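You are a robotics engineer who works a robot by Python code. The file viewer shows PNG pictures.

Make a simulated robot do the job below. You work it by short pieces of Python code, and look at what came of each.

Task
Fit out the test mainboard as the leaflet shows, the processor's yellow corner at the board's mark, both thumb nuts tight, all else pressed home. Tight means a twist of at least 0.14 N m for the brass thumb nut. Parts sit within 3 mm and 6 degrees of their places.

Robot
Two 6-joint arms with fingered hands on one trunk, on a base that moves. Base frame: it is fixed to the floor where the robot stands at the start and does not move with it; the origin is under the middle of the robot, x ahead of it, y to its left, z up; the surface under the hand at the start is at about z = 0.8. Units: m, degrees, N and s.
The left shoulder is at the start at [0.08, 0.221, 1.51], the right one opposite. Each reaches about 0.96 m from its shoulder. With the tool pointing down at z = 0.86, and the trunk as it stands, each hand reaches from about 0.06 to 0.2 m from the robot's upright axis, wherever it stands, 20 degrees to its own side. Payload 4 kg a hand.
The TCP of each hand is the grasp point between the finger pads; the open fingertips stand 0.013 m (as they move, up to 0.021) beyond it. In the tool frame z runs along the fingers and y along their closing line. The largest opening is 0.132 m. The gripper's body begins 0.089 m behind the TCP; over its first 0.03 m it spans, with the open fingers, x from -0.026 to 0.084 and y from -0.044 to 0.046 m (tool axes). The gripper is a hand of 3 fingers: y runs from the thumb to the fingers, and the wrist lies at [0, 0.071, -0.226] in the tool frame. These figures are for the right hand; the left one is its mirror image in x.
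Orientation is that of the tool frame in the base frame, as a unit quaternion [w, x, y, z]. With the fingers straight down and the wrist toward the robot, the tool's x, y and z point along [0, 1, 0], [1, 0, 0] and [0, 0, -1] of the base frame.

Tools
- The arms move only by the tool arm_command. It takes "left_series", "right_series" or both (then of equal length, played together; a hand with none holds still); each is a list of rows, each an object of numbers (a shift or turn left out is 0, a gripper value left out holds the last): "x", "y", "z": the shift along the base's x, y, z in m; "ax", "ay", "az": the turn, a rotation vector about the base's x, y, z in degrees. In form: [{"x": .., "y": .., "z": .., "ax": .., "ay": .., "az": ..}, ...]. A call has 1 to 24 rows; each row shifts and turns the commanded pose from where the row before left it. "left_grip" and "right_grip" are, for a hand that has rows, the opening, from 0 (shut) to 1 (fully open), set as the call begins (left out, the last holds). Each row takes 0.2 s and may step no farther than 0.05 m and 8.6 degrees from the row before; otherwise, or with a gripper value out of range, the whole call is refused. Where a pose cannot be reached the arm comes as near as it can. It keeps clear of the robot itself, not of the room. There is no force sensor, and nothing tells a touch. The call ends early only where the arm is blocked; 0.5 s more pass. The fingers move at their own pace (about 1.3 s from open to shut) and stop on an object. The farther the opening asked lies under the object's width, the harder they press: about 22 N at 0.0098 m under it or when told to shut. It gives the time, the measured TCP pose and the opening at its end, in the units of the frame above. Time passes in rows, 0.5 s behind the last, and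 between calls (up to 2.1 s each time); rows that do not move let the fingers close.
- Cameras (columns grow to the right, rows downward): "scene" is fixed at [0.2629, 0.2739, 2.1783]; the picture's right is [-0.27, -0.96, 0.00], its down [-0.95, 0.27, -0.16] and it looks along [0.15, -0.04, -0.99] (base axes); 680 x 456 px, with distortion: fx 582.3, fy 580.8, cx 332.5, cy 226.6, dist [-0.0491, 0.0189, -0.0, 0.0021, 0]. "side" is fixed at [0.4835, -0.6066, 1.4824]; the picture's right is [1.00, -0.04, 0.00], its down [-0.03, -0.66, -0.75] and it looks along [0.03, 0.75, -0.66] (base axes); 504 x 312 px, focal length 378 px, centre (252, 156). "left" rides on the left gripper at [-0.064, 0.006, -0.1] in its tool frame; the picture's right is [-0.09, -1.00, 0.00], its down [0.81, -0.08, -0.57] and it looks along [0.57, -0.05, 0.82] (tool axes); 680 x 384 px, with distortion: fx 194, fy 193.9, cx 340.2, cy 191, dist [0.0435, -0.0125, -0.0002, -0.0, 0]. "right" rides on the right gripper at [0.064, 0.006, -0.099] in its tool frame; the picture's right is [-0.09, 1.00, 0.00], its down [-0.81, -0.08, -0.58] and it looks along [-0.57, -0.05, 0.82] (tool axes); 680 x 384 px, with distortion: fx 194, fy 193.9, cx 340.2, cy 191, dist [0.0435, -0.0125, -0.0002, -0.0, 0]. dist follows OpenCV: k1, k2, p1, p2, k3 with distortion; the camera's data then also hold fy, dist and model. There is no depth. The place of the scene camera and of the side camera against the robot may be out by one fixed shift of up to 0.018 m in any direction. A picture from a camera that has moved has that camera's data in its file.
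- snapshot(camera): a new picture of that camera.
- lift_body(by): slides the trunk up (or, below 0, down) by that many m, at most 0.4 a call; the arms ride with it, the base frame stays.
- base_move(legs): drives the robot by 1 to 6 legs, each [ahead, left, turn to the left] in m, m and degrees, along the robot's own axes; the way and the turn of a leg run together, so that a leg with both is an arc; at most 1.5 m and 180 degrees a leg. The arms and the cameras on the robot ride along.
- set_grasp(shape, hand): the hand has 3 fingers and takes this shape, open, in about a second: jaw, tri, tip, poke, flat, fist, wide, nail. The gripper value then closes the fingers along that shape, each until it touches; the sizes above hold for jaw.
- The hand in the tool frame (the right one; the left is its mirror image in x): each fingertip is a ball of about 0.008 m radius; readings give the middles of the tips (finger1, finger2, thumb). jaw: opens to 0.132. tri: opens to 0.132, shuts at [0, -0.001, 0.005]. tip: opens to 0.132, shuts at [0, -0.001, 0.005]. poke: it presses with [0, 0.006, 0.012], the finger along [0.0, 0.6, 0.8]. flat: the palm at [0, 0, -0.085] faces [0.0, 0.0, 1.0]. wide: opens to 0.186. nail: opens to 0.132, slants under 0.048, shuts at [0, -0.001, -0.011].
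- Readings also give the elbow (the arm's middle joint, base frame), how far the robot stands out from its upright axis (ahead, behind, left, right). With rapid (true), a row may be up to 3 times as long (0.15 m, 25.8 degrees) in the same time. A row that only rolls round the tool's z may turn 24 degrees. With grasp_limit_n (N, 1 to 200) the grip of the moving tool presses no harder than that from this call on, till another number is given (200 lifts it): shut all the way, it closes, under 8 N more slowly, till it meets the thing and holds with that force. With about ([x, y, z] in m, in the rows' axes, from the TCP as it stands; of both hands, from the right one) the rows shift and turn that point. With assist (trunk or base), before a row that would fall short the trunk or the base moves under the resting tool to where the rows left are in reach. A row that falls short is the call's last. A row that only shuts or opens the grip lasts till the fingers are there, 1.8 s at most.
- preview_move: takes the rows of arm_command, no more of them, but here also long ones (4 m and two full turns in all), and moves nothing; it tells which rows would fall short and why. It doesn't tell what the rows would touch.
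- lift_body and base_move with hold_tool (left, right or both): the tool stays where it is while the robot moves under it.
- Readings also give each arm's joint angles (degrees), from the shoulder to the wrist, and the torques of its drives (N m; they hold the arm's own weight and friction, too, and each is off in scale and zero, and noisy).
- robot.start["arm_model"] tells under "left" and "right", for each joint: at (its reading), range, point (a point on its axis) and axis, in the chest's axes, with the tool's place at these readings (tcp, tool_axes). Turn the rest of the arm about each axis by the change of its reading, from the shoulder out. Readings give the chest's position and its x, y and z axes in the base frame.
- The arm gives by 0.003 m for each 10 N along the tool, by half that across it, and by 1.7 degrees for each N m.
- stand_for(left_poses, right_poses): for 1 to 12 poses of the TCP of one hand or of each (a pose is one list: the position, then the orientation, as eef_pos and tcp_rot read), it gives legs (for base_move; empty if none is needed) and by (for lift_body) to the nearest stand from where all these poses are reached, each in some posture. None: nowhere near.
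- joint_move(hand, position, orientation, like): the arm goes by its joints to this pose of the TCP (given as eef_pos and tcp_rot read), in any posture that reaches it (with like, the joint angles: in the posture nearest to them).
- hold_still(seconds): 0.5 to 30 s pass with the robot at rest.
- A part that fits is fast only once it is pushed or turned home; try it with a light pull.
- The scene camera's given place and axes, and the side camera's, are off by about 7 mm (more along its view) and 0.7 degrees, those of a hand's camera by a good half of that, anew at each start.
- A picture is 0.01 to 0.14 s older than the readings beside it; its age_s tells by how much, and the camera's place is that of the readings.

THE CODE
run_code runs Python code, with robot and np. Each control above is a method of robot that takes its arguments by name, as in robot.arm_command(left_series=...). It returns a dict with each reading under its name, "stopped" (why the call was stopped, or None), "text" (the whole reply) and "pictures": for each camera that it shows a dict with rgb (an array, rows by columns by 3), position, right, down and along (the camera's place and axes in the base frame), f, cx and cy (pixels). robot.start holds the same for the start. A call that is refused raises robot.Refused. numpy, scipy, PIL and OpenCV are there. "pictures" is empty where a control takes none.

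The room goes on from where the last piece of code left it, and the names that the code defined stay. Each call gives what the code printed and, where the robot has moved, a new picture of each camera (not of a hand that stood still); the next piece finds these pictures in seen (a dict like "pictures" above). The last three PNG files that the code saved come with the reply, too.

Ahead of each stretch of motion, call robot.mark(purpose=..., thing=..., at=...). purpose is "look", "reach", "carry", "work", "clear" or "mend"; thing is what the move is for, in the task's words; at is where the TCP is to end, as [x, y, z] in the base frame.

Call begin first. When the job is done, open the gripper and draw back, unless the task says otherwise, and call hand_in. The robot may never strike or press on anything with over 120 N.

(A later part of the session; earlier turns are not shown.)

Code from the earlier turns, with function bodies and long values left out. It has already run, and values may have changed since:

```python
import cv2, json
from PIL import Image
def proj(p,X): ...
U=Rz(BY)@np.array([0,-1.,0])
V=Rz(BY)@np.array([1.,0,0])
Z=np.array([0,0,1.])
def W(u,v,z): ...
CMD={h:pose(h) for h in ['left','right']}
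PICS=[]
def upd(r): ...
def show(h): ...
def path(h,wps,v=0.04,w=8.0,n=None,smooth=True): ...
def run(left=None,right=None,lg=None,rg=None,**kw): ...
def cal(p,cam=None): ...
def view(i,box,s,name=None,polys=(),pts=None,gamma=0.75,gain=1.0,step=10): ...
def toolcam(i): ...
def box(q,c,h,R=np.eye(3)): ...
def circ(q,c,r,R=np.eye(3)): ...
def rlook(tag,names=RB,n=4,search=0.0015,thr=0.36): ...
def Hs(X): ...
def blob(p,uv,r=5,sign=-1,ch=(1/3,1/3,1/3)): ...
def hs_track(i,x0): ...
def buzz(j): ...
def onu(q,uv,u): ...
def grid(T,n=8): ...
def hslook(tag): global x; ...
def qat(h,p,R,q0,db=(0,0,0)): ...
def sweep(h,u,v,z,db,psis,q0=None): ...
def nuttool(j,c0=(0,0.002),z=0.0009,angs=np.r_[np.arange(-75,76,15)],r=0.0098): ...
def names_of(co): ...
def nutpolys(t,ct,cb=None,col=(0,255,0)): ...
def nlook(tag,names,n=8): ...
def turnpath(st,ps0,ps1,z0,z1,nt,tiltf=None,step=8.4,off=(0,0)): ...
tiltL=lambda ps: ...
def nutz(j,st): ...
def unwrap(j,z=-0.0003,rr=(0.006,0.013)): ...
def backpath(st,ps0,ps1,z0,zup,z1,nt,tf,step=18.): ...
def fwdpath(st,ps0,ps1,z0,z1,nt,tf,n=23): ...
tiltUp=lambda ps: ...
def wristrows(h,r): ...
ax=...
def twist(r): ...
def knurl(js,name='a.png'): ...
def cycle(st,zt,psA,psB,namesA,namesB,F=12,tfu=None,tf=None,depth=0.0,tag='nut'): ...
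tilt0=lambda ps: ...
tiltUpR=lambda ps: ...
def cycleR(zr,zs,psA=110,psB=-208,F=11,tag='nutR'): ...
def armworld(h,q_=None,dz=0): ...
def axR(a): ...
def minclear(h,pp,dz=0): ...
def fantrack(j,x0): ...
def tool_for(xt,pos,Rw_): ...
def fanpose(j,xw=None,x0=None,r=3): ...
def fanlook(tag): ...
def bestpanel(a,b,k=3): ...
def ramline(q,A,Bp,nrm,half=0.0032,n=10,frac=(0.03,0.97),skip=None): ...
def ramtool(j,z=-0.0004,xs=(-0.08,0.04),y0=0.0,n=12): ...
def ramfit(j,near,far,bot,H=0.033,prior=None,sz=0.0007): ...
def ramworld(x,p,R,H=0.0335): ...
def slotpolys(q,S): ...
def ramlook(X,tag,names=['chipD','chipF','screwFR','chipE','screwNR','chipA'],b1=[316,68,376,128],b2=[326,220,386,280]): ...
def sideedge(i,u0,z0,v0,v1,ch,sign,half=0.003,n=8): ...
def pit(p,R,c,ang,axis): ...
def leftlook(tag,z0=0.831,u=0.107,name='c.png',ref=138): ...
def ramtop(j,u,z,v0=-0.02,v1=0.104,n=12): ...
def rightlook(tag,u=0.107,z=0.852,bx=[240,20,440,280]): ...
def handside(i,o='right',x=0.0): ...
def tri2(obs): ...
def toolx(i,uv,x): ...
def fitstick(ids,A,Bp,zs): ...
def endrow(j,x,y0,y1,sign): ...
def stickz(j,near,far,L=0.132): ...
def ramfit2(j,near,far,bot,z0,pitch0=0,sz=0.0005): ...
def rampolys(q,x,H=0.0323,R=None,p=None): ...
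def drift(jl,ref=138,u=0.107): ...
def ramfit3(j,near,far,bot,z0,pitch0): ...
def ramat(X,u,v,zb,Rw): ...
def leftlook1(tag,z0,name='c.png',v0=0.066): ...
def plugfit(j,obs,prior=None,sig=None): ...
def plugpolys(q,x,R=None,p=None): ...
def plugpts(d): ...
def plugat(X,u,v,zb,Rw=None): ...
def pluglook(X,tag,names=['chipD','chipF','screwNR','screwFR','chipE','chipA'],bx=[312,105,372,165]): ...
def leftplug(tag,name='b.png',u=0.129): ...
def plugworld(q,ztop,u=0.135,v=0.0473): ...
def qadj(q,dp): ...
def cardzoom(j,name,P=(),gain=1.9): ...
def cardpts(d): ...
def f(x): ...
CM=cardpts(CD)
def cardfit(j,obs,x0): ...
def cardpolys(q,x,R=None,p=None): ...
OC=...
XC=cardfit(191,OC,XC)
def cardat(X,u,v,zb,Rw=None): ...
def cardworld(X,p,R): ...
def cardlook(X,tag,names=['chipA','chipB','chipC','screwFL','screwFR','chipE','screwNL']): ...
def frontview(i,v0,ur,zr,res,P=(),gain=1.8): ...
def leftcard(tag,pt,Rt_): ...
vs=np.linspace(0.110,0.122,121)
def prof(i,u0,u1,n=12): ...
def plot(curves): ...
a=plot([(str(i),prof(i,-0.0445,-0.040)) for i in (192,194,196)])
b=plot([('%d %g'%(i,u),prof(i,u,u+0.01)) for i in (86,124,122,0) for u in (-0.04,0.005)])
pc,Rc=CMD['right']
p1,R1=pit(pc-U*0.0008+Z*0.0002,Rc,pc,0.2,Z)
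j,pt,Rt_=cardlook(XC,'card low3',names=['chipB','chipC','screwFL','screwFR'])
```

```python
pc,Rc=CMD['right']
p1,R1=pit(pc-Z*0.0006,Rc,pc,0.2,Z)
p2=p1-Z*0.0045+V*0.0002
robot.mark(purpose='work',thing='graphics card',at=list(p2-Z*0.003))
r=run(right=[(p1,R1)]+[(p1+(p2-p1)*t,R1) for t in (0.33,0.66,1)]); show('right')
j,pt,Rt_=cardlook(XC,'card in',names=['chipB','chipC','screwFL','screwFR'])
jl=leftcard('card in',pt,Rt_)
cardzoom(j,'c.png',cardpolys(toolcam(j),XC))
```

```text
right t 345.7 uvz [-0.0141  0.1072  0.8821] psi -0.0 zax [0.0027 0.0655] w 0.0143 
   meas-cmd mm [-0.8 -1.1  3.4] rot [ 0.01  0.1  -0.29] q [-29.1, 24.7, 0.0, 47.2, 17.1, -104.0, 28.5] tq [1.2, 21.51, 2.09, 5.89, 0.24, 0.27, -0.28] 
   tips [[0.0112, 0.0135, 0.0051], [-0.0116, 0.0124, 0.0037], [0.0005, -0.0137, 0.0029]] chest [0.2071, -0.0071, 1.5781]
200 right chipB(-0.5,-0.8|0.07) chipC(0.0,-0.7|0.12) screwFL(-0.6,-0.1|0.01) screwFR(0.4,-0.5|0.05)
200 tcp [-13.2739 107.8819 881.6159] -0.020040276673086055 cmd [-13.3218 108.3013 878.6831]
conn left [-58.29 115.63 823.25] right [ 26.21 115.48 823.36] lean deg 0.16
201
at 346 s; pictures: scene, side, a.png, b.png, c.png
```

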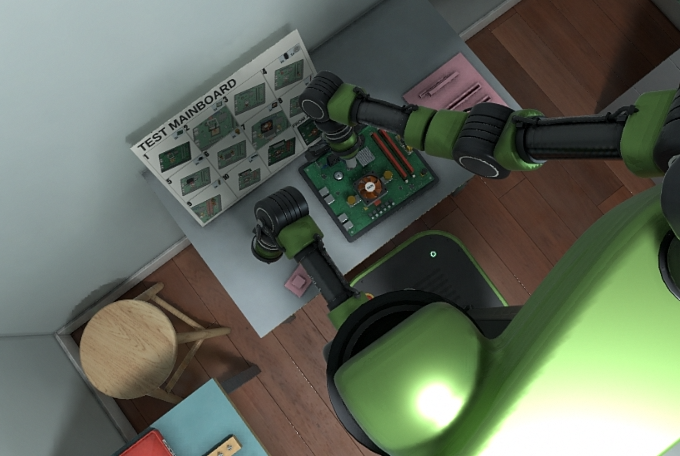

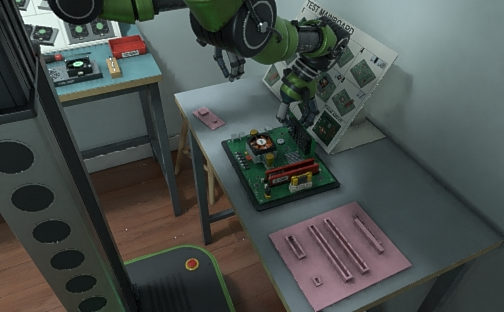

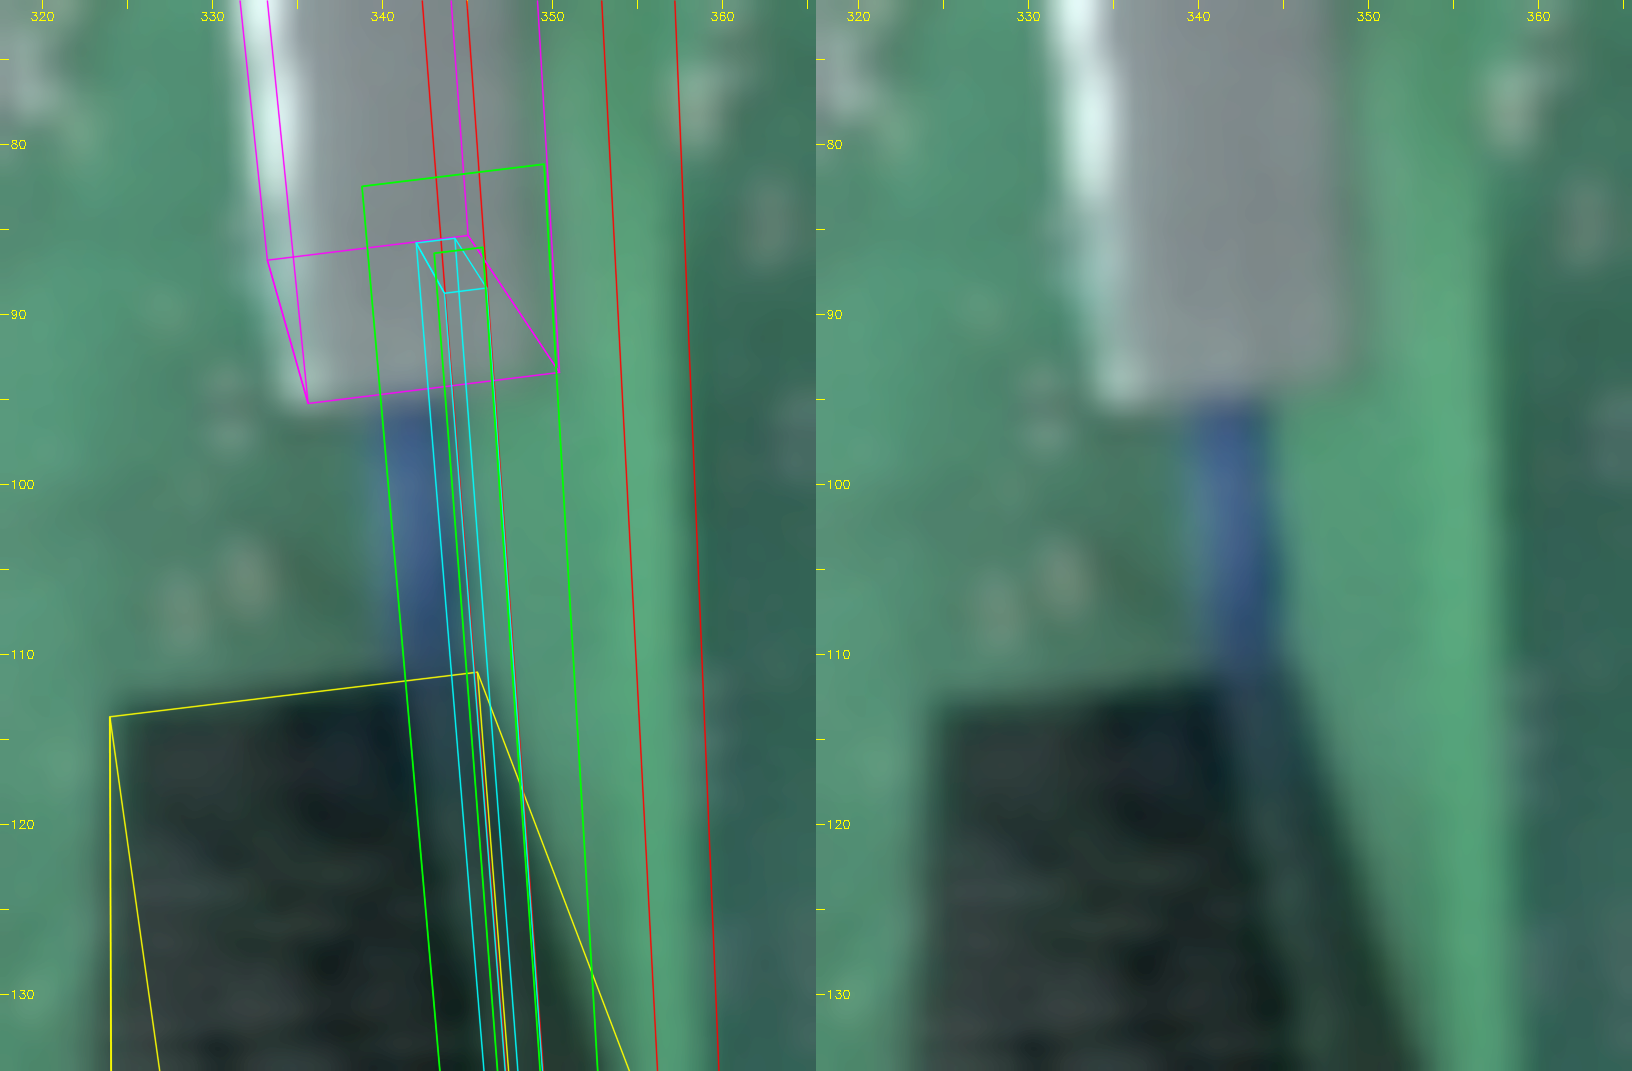

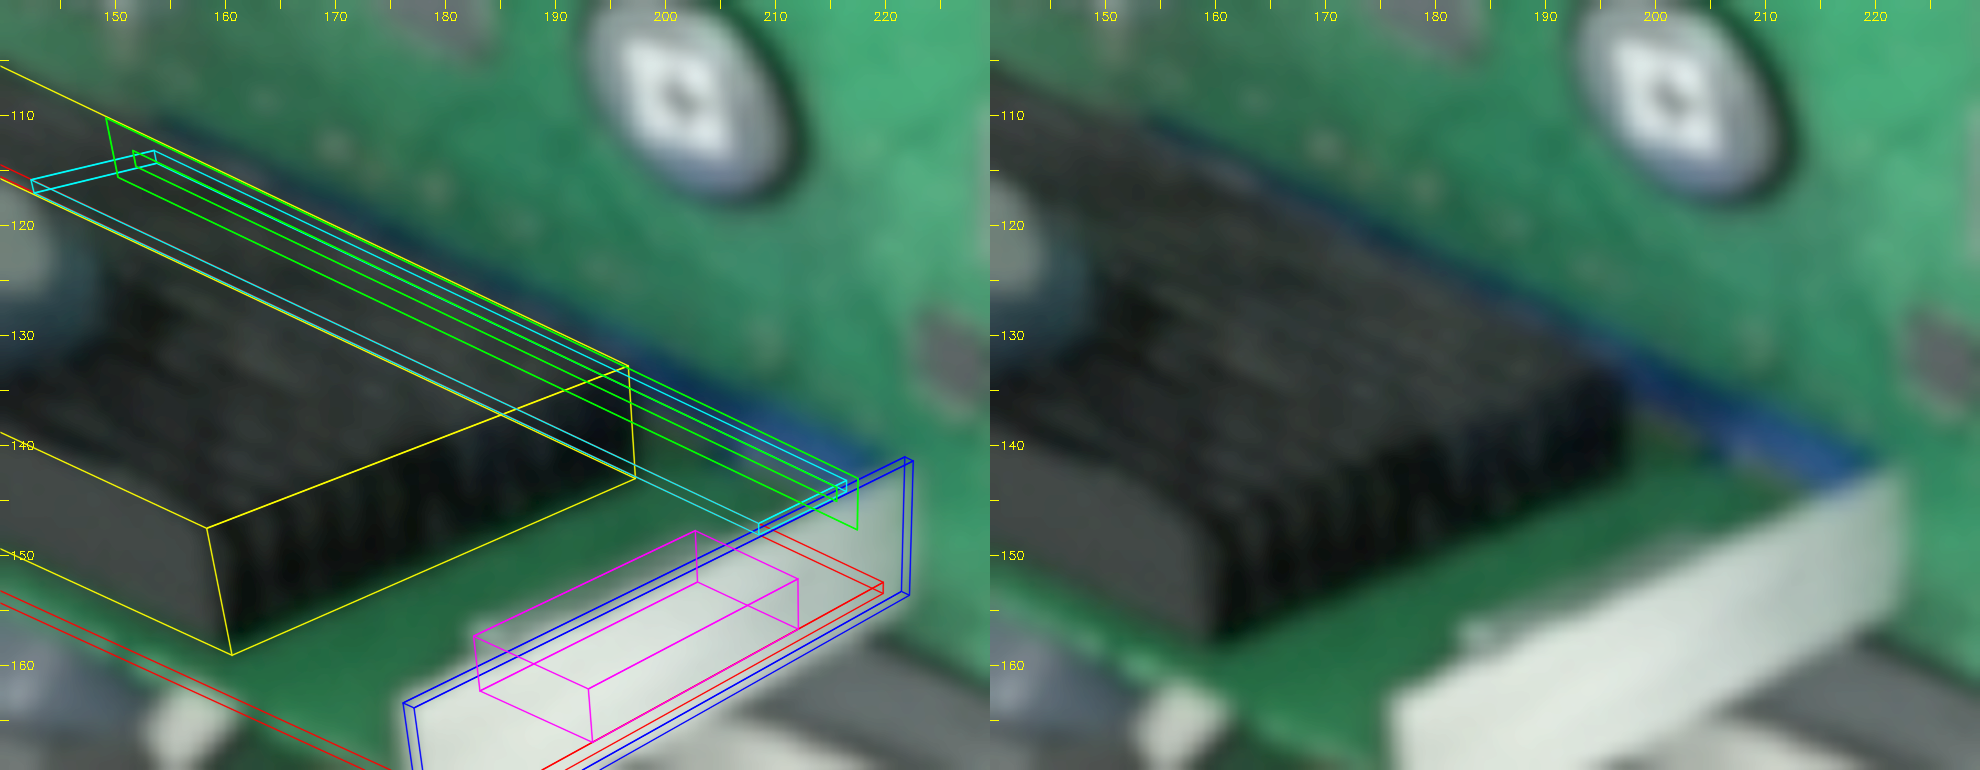

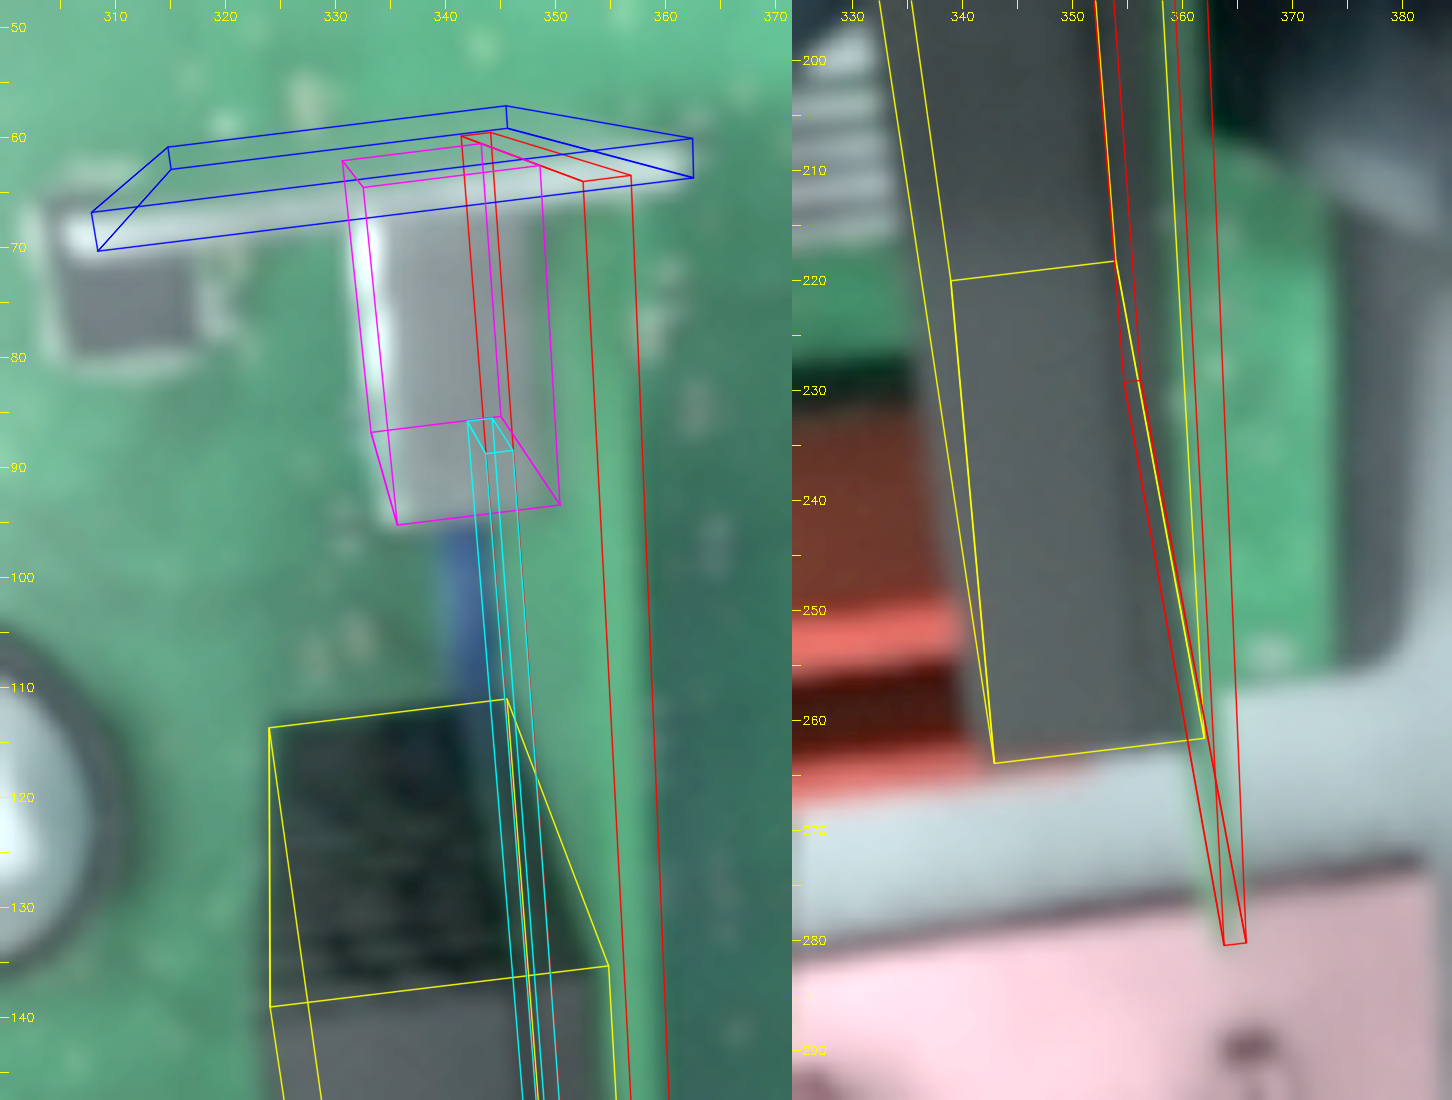

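```python
import inspect
print(OC)
print(XC, CMD['right'])
show('right')
```

```text
{'ftnl': (324, 139), 'ftbl': (354.6, 135.5), 'fbnl': (324, 113.3), 'fbbl': (345.5, 111), 'ftnr': (342.8, 263.8), 'ftbr': (362.2, 261.8), 'ptl': (354.6, 65), 'ptr': (365.2, 280.5), 'btn': (308.2, 68.3), 'btf': (362.5, 61.5), 'ptrn': (335.8, 95.3)}
[ 0.0321  0.0075 -0.0056  0.0671  0.0034  0.0012] (array([0.6378, 0.1703, 0.8787]), array([[-0.3381,  0.9389,  0.0643],
       [ 0.9411,  0.3375,  0.0194],
       [-0.0034,  0.0671, -0.9977]]))
right t 345.7 uvz [-0.0141  0.1072  0.8821] psi -0.0 zax [0.0027 0.0655] w 0.0143 
   meas-cmd mm [-0.8 -1.1  3.4] rot [ 0.01  0.1  -0.29] q [-29.1, 24.7, 0.0, 47.2, 17.1, -104.0, 28.5] tq [1.2, 21.51, 2.09, 5.89, 0.24, 0.27, -0.28] 
   tips [[0.0112, 0.0135, 0.0051], [-0.0116, 0.0124, 0.0037], [0.0005, -0.0137, 0.0029]] chest [0.2071, -0.0071, 1.5781]
at 346 s; pictures: none, as the robot has not moved
```

```python
j,pt,Rt_=cardlook(XC,'card_in',names=['chipB','chipC','screwFL','screwFR'])
jl=leftcard('card_in_l',pt,Rt_)
cardzoom(j,'c.png',cardpolys(toolcam(j),XC))
```

```text
202 right chipB(-0.4,-0.8|0.07) chipC(-0.0,-0.7|0.12) screwFL(-0.6,-0.1|0.01) screwFR(0.4,-0.4|0.05)
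202 tcp [-13.296  107.8667 881.6591] -0.023129391269435473 cmd [-13.3218 108.3013 878.6831]
conn left [-58.31 115.61 823.3 ] right [ 26.19 115.46 823.4 ] lean deg 0.17
203
at 346 s; pictures: a.png, b.png, c.png
```

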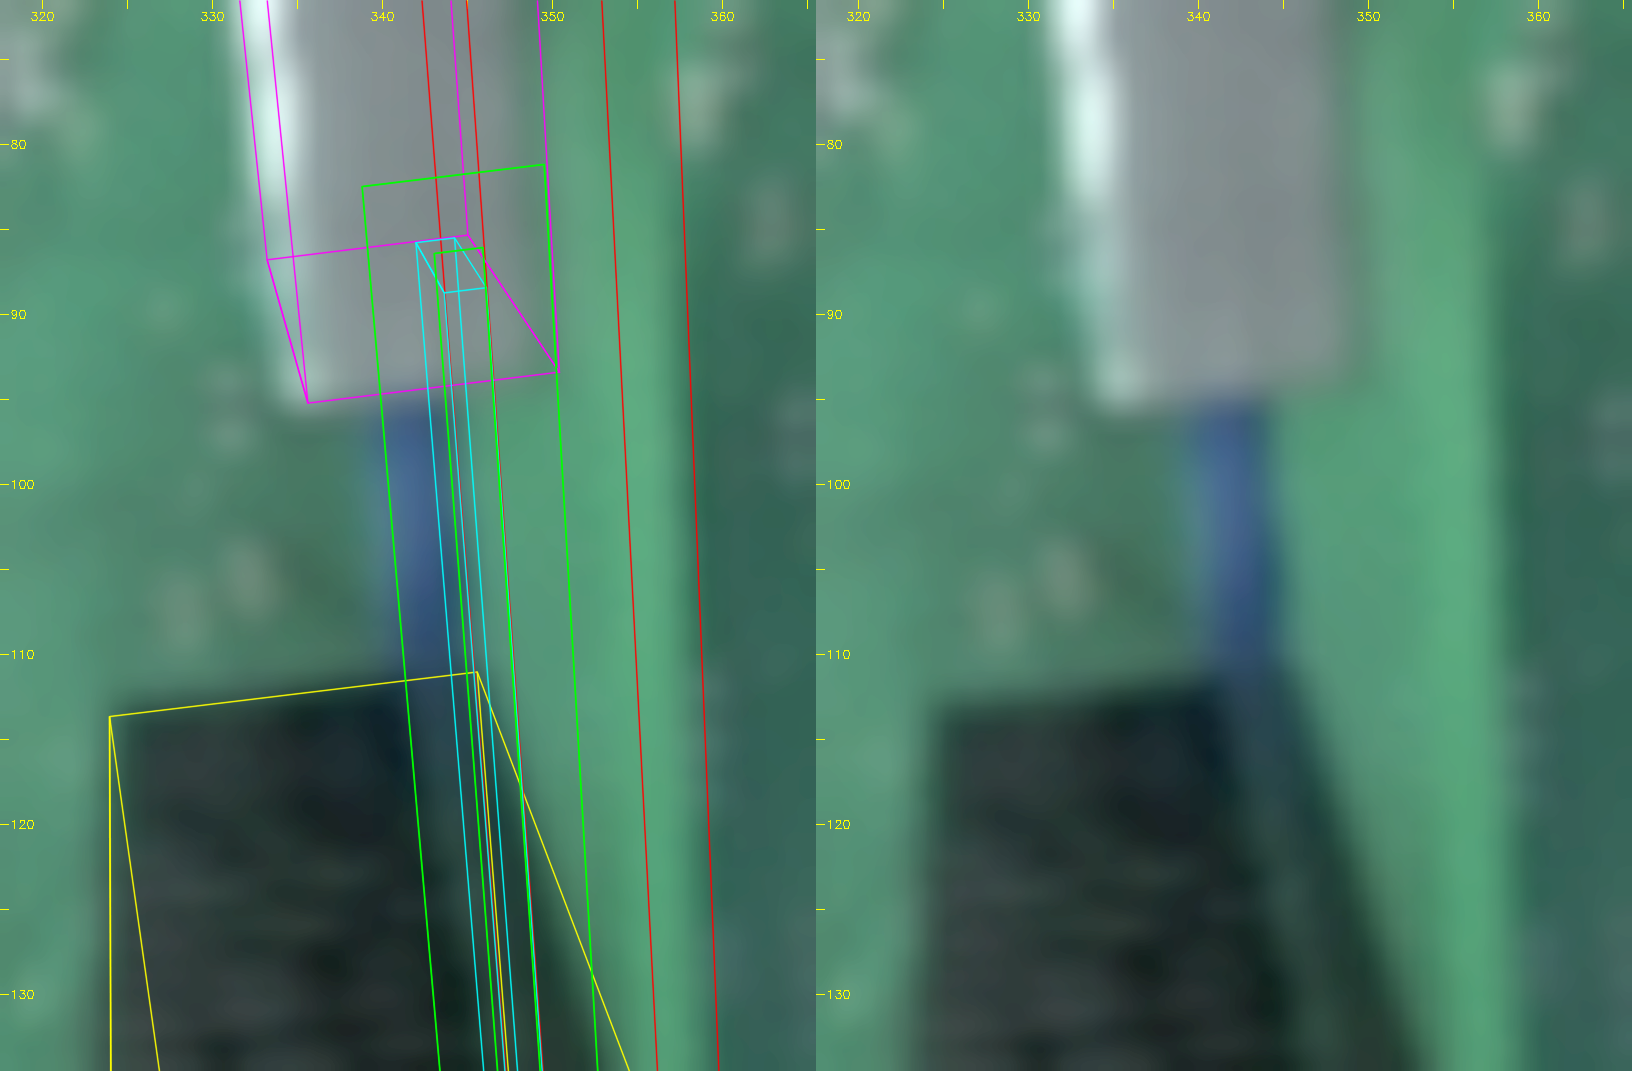

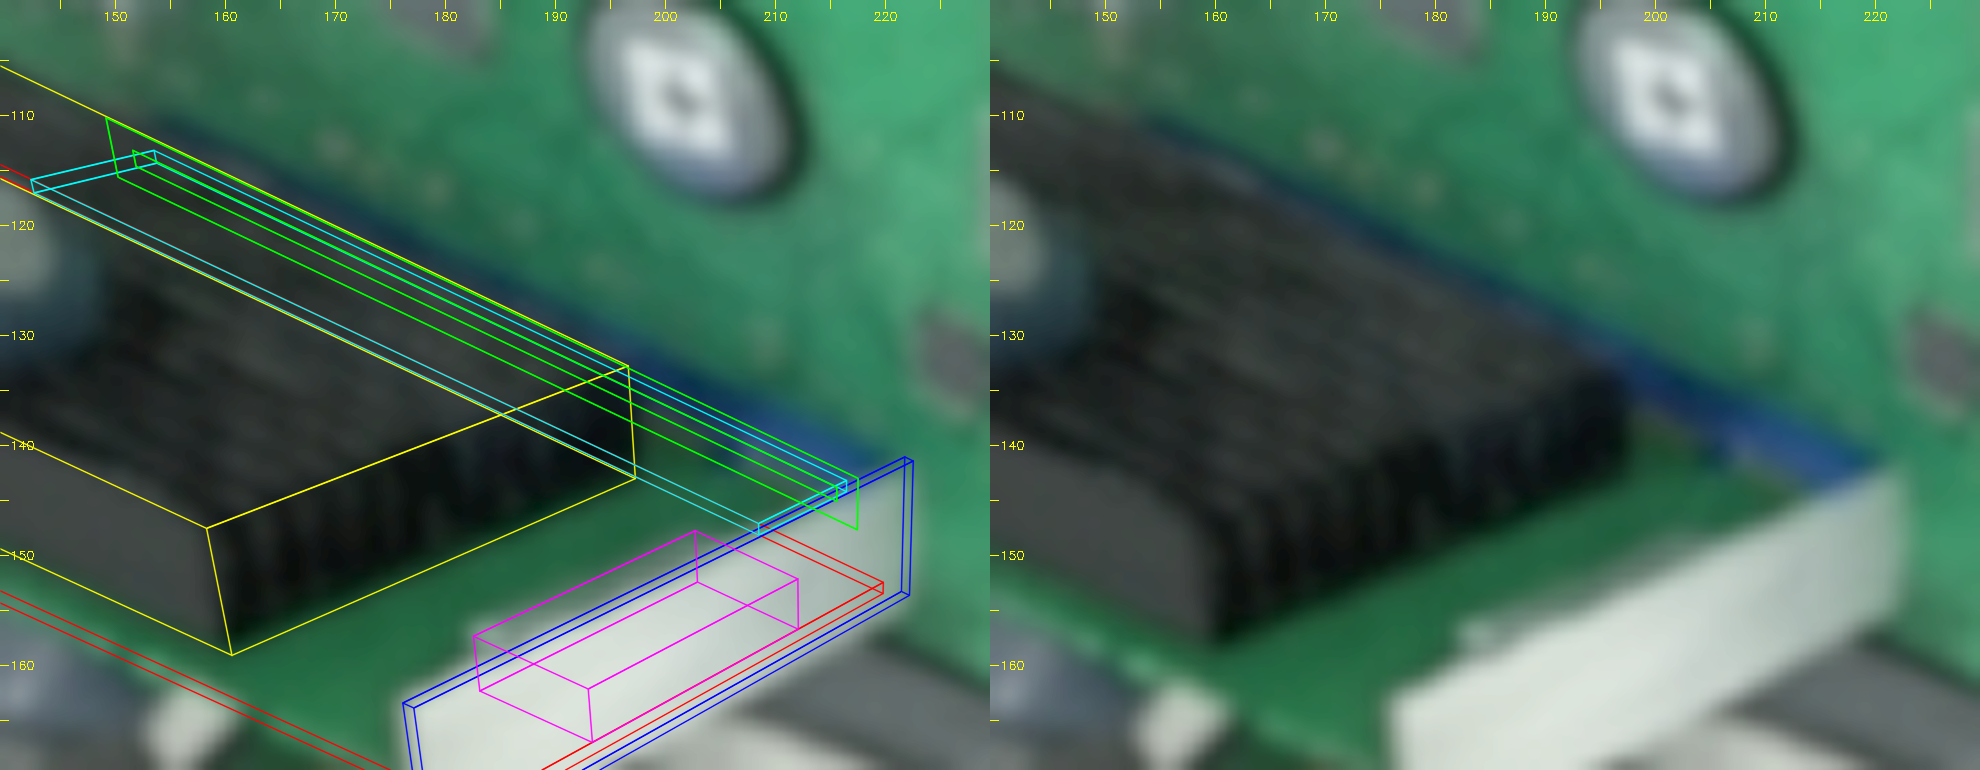

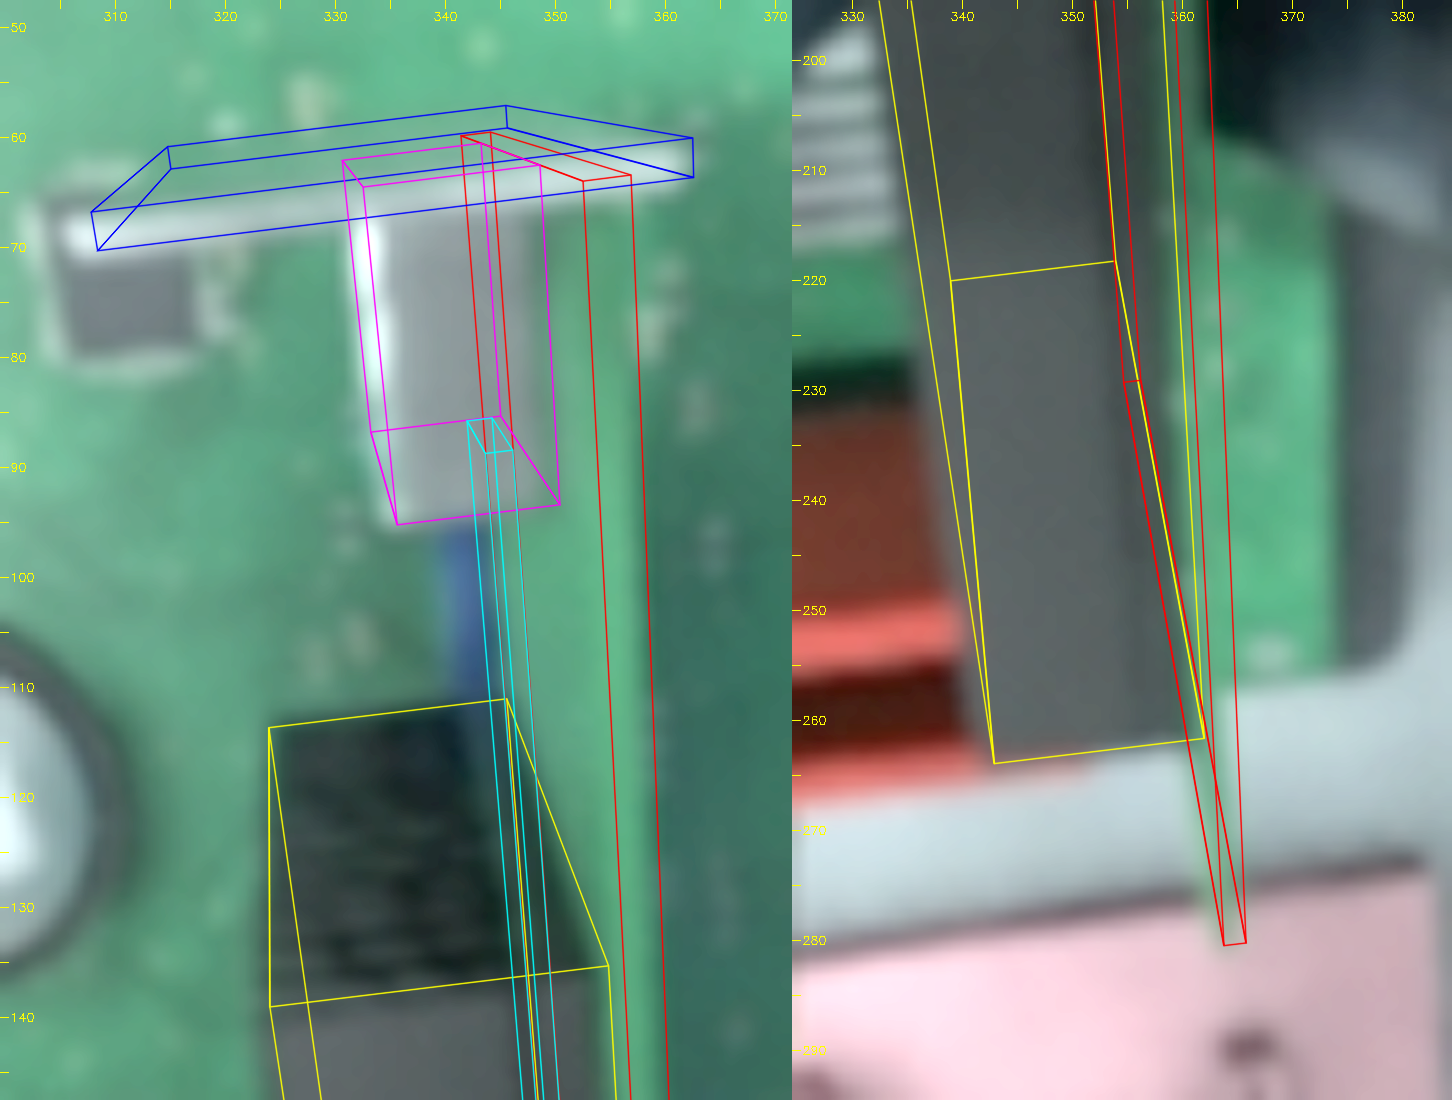

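```python
for i in range(190,204): print(i, PICS[i].get('cam'), PICS[i].get('tag'))
a=[view(i,np.array([300,52,370,146]),10,None,step=5,gain=1.8) for i in (198,202)]
Image.fromarray(np.hstack(a)).save('a.png')
a=[view(i,np.array([325,215,385,295]),12,None,step=5,gain=1.8) for i in (198,202)]
Image.fromarray(np.hstack(a)).save('b.png')
view(202,np.array([230,0,470,384]),3,'c.png',step=20,gain=1.6)
print(CM)
```

```text
190 right card gripped
191 right card lifted
192 right card hover
193 left card hover
194 right card low
195 left card low
196 right card low2
197 left card low2
198 right card low3
199 left card low3
200 right card in
201 left card in
202 right card_in
203 left card_in_l
{'ftnl': array([ 0.    , -0.0147,  0.    ]), 'ftbl': array([0, 0, 0]), 'fbnl': array([ 0.    , -0.0147,  0.0482]), 'fbbl': array([0.    , 0.    , 0.0482]), 'ftnr': array([-0.0987, -0.0147,  0.    ]), 'ftbr': array([-0.0987,  0.    ,  0.    ]), 'ptl': array([ 0.0281,  0.0008, -0.0048]), 'ptr': array([-0.1162,  0.0008, -0.0048]), 'btn': array([ 0.0286, -0.0159, -0.0104]), 'btf': array([ 0.0286,  0.0028, -0.0104]), 'bbn': array([ 0.0286, -0.0159,  0.0533]), 'ptrn': array([ 0.0164, -0.0068,  0.009 ]), 'pbrn': array([ 0.0164, -0.0068,  0.0369]), 'step': array([0.013 , 0.    , 0.0502]), 'tab': array([0.013 , 0.    , 0.0566]), 'pbl': array([0.0261, 0.    , 0.0502])}
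at 346 s; pictures: a.png, b.png, c.png
```

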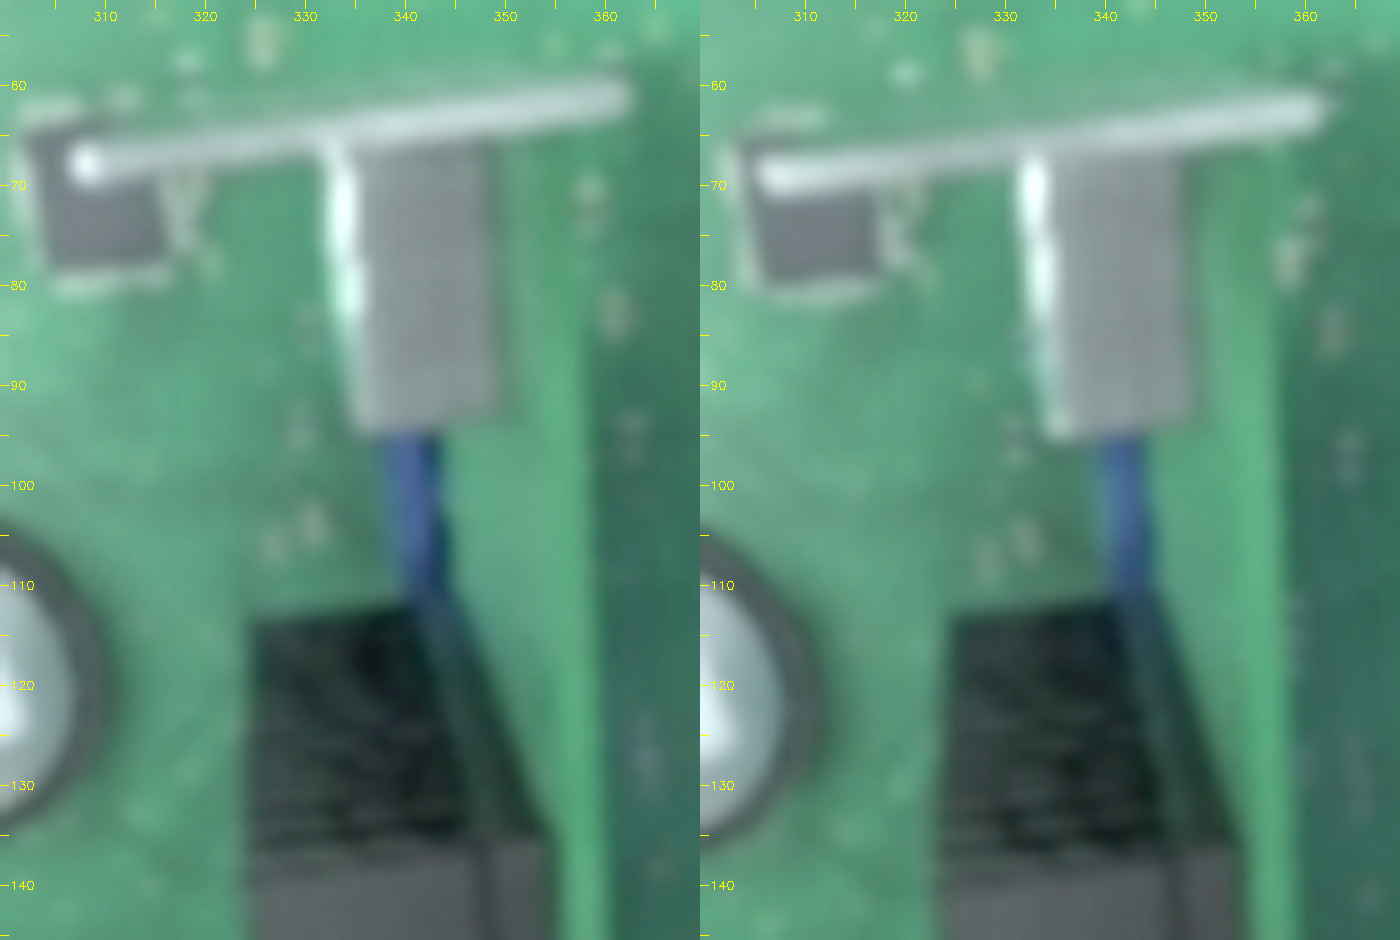

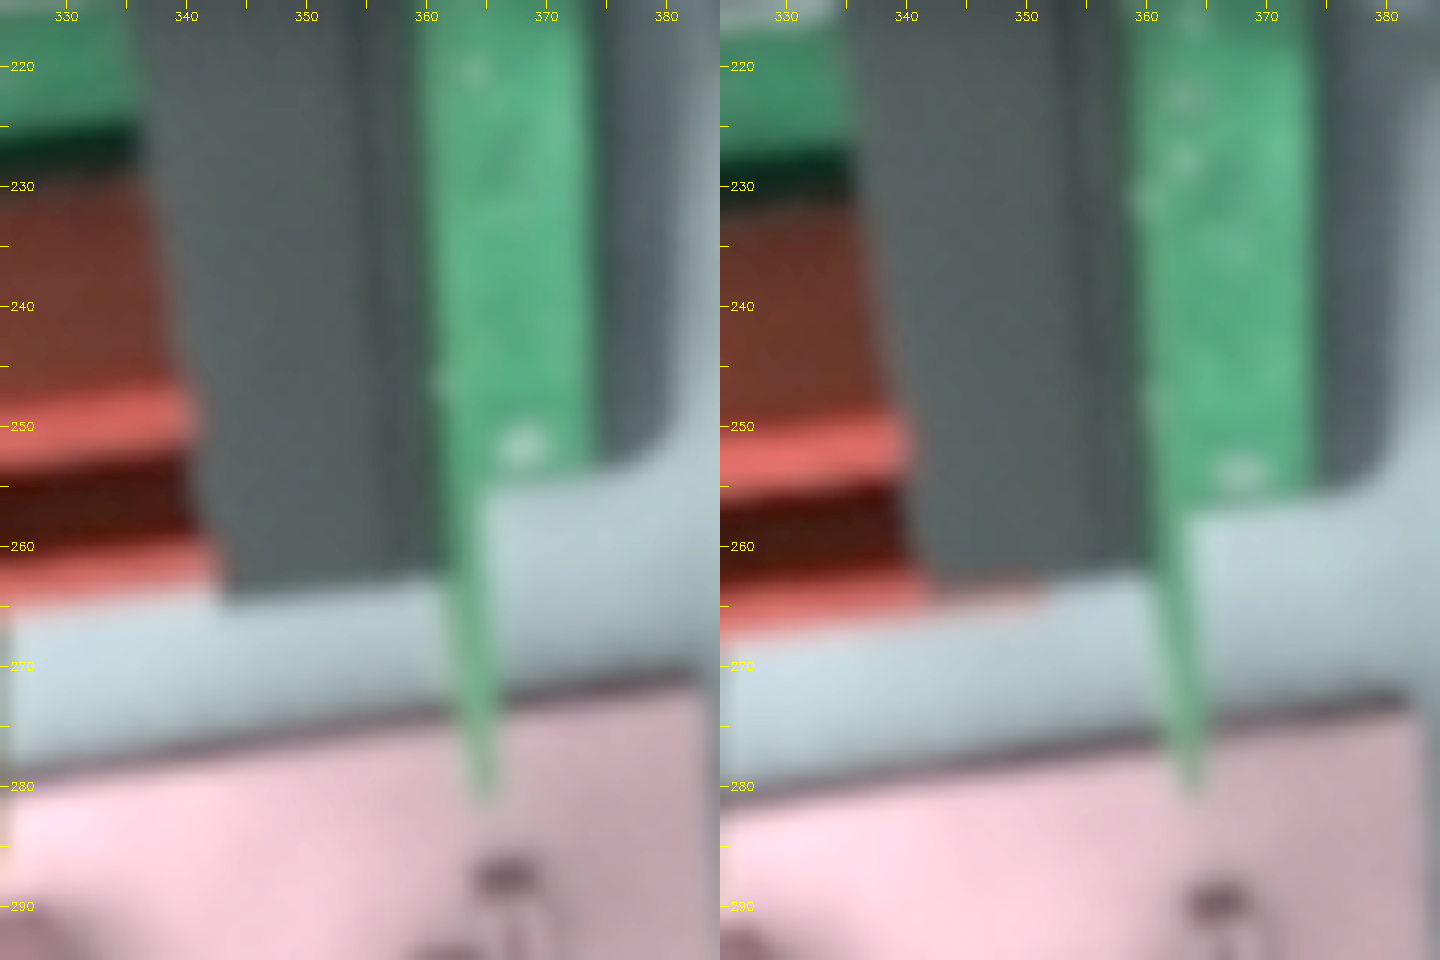

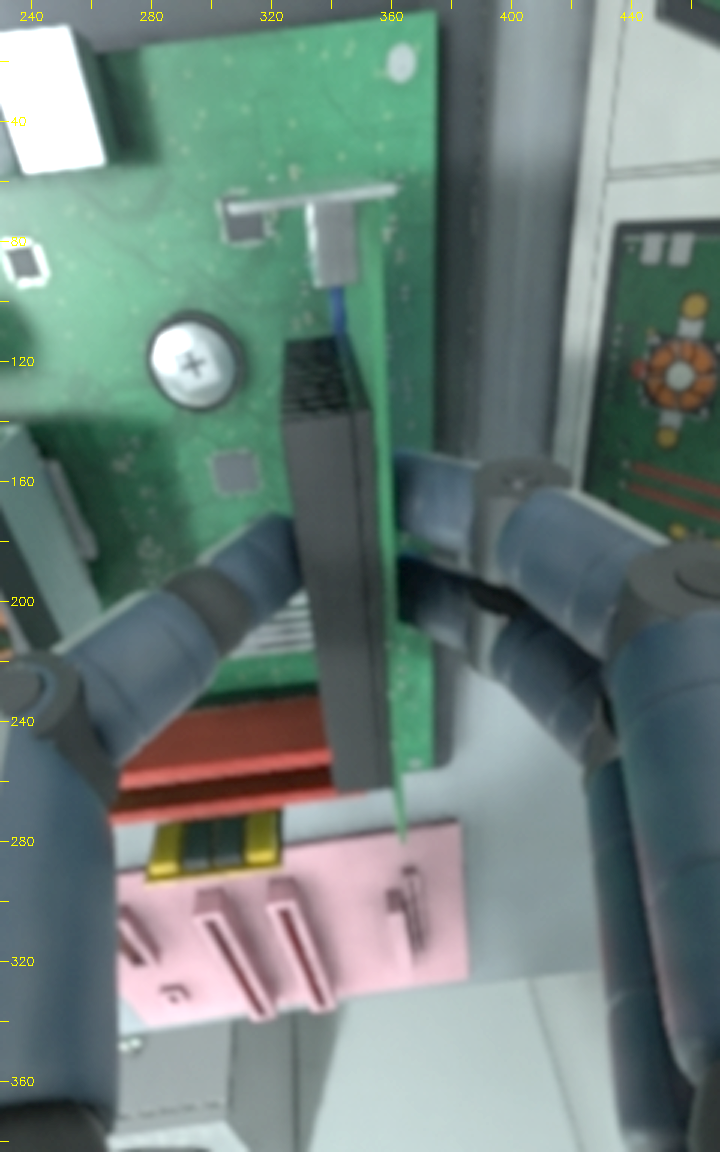

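```python
p,R=CMD['right']
tgt=W(-0.0128,0.1088,0.8735)
robot.mark(purpose='work',thing='graphics card',at=[float(x) for x in tgt])
r=run(right=path('right',[(tgt,R)],v=0.0015)+[(tgt,R)])
show('right')
j,pt,Rt_=cardlook(XC,'card_push1',names=['chipB','chipC','screwFL','screwFR'])
jl=leftcard('card_push1_l',pt,Rt_)
cardzoom(j,'c.png',cardpolys(toolcam(j),XC))
```

```text
right t 347.0 uvz [-0.0132  0.1071  0.8804] psi -0.0 zax [0.001  0.0644] w 0.0145 
   meas-cmd mm [-0.4 -1.7  6.9] rot [ 0.08  0.19 -0.29] q [-28.9, 25.3, 0.0, 45.7, 17.0, -103.3, 28.1] tq [1.59, 18.85, 2.05, 4.4, -0.04, 1.52, -0.49] 
   tips [[0.0115, 0.0125, 0.0047], [-0.0116, 0.0124, 0.0037], [0.0005, -0.0137, 0.0029]] chest [0.2046, -0.0079, 1.5787]
204 right chipB(-0.7,-0.9|0.05) chipC(-0.9,-0.7|0.11) screwFL(-0.7,-0.8|0.01) screwFR(-1.3,-1.3|0.04)
204 tcp [-12.5388 108.5486 879.5662] 0.00966960253768434 cmd [-12.8 108.8 873.5]
conn left [-57.64 116.34 821.28] right [ 26.86 116.25 821.27] lean deg 0.09
205
at 347 s; pictures: scene, side, a.png, b.png, c.png
```

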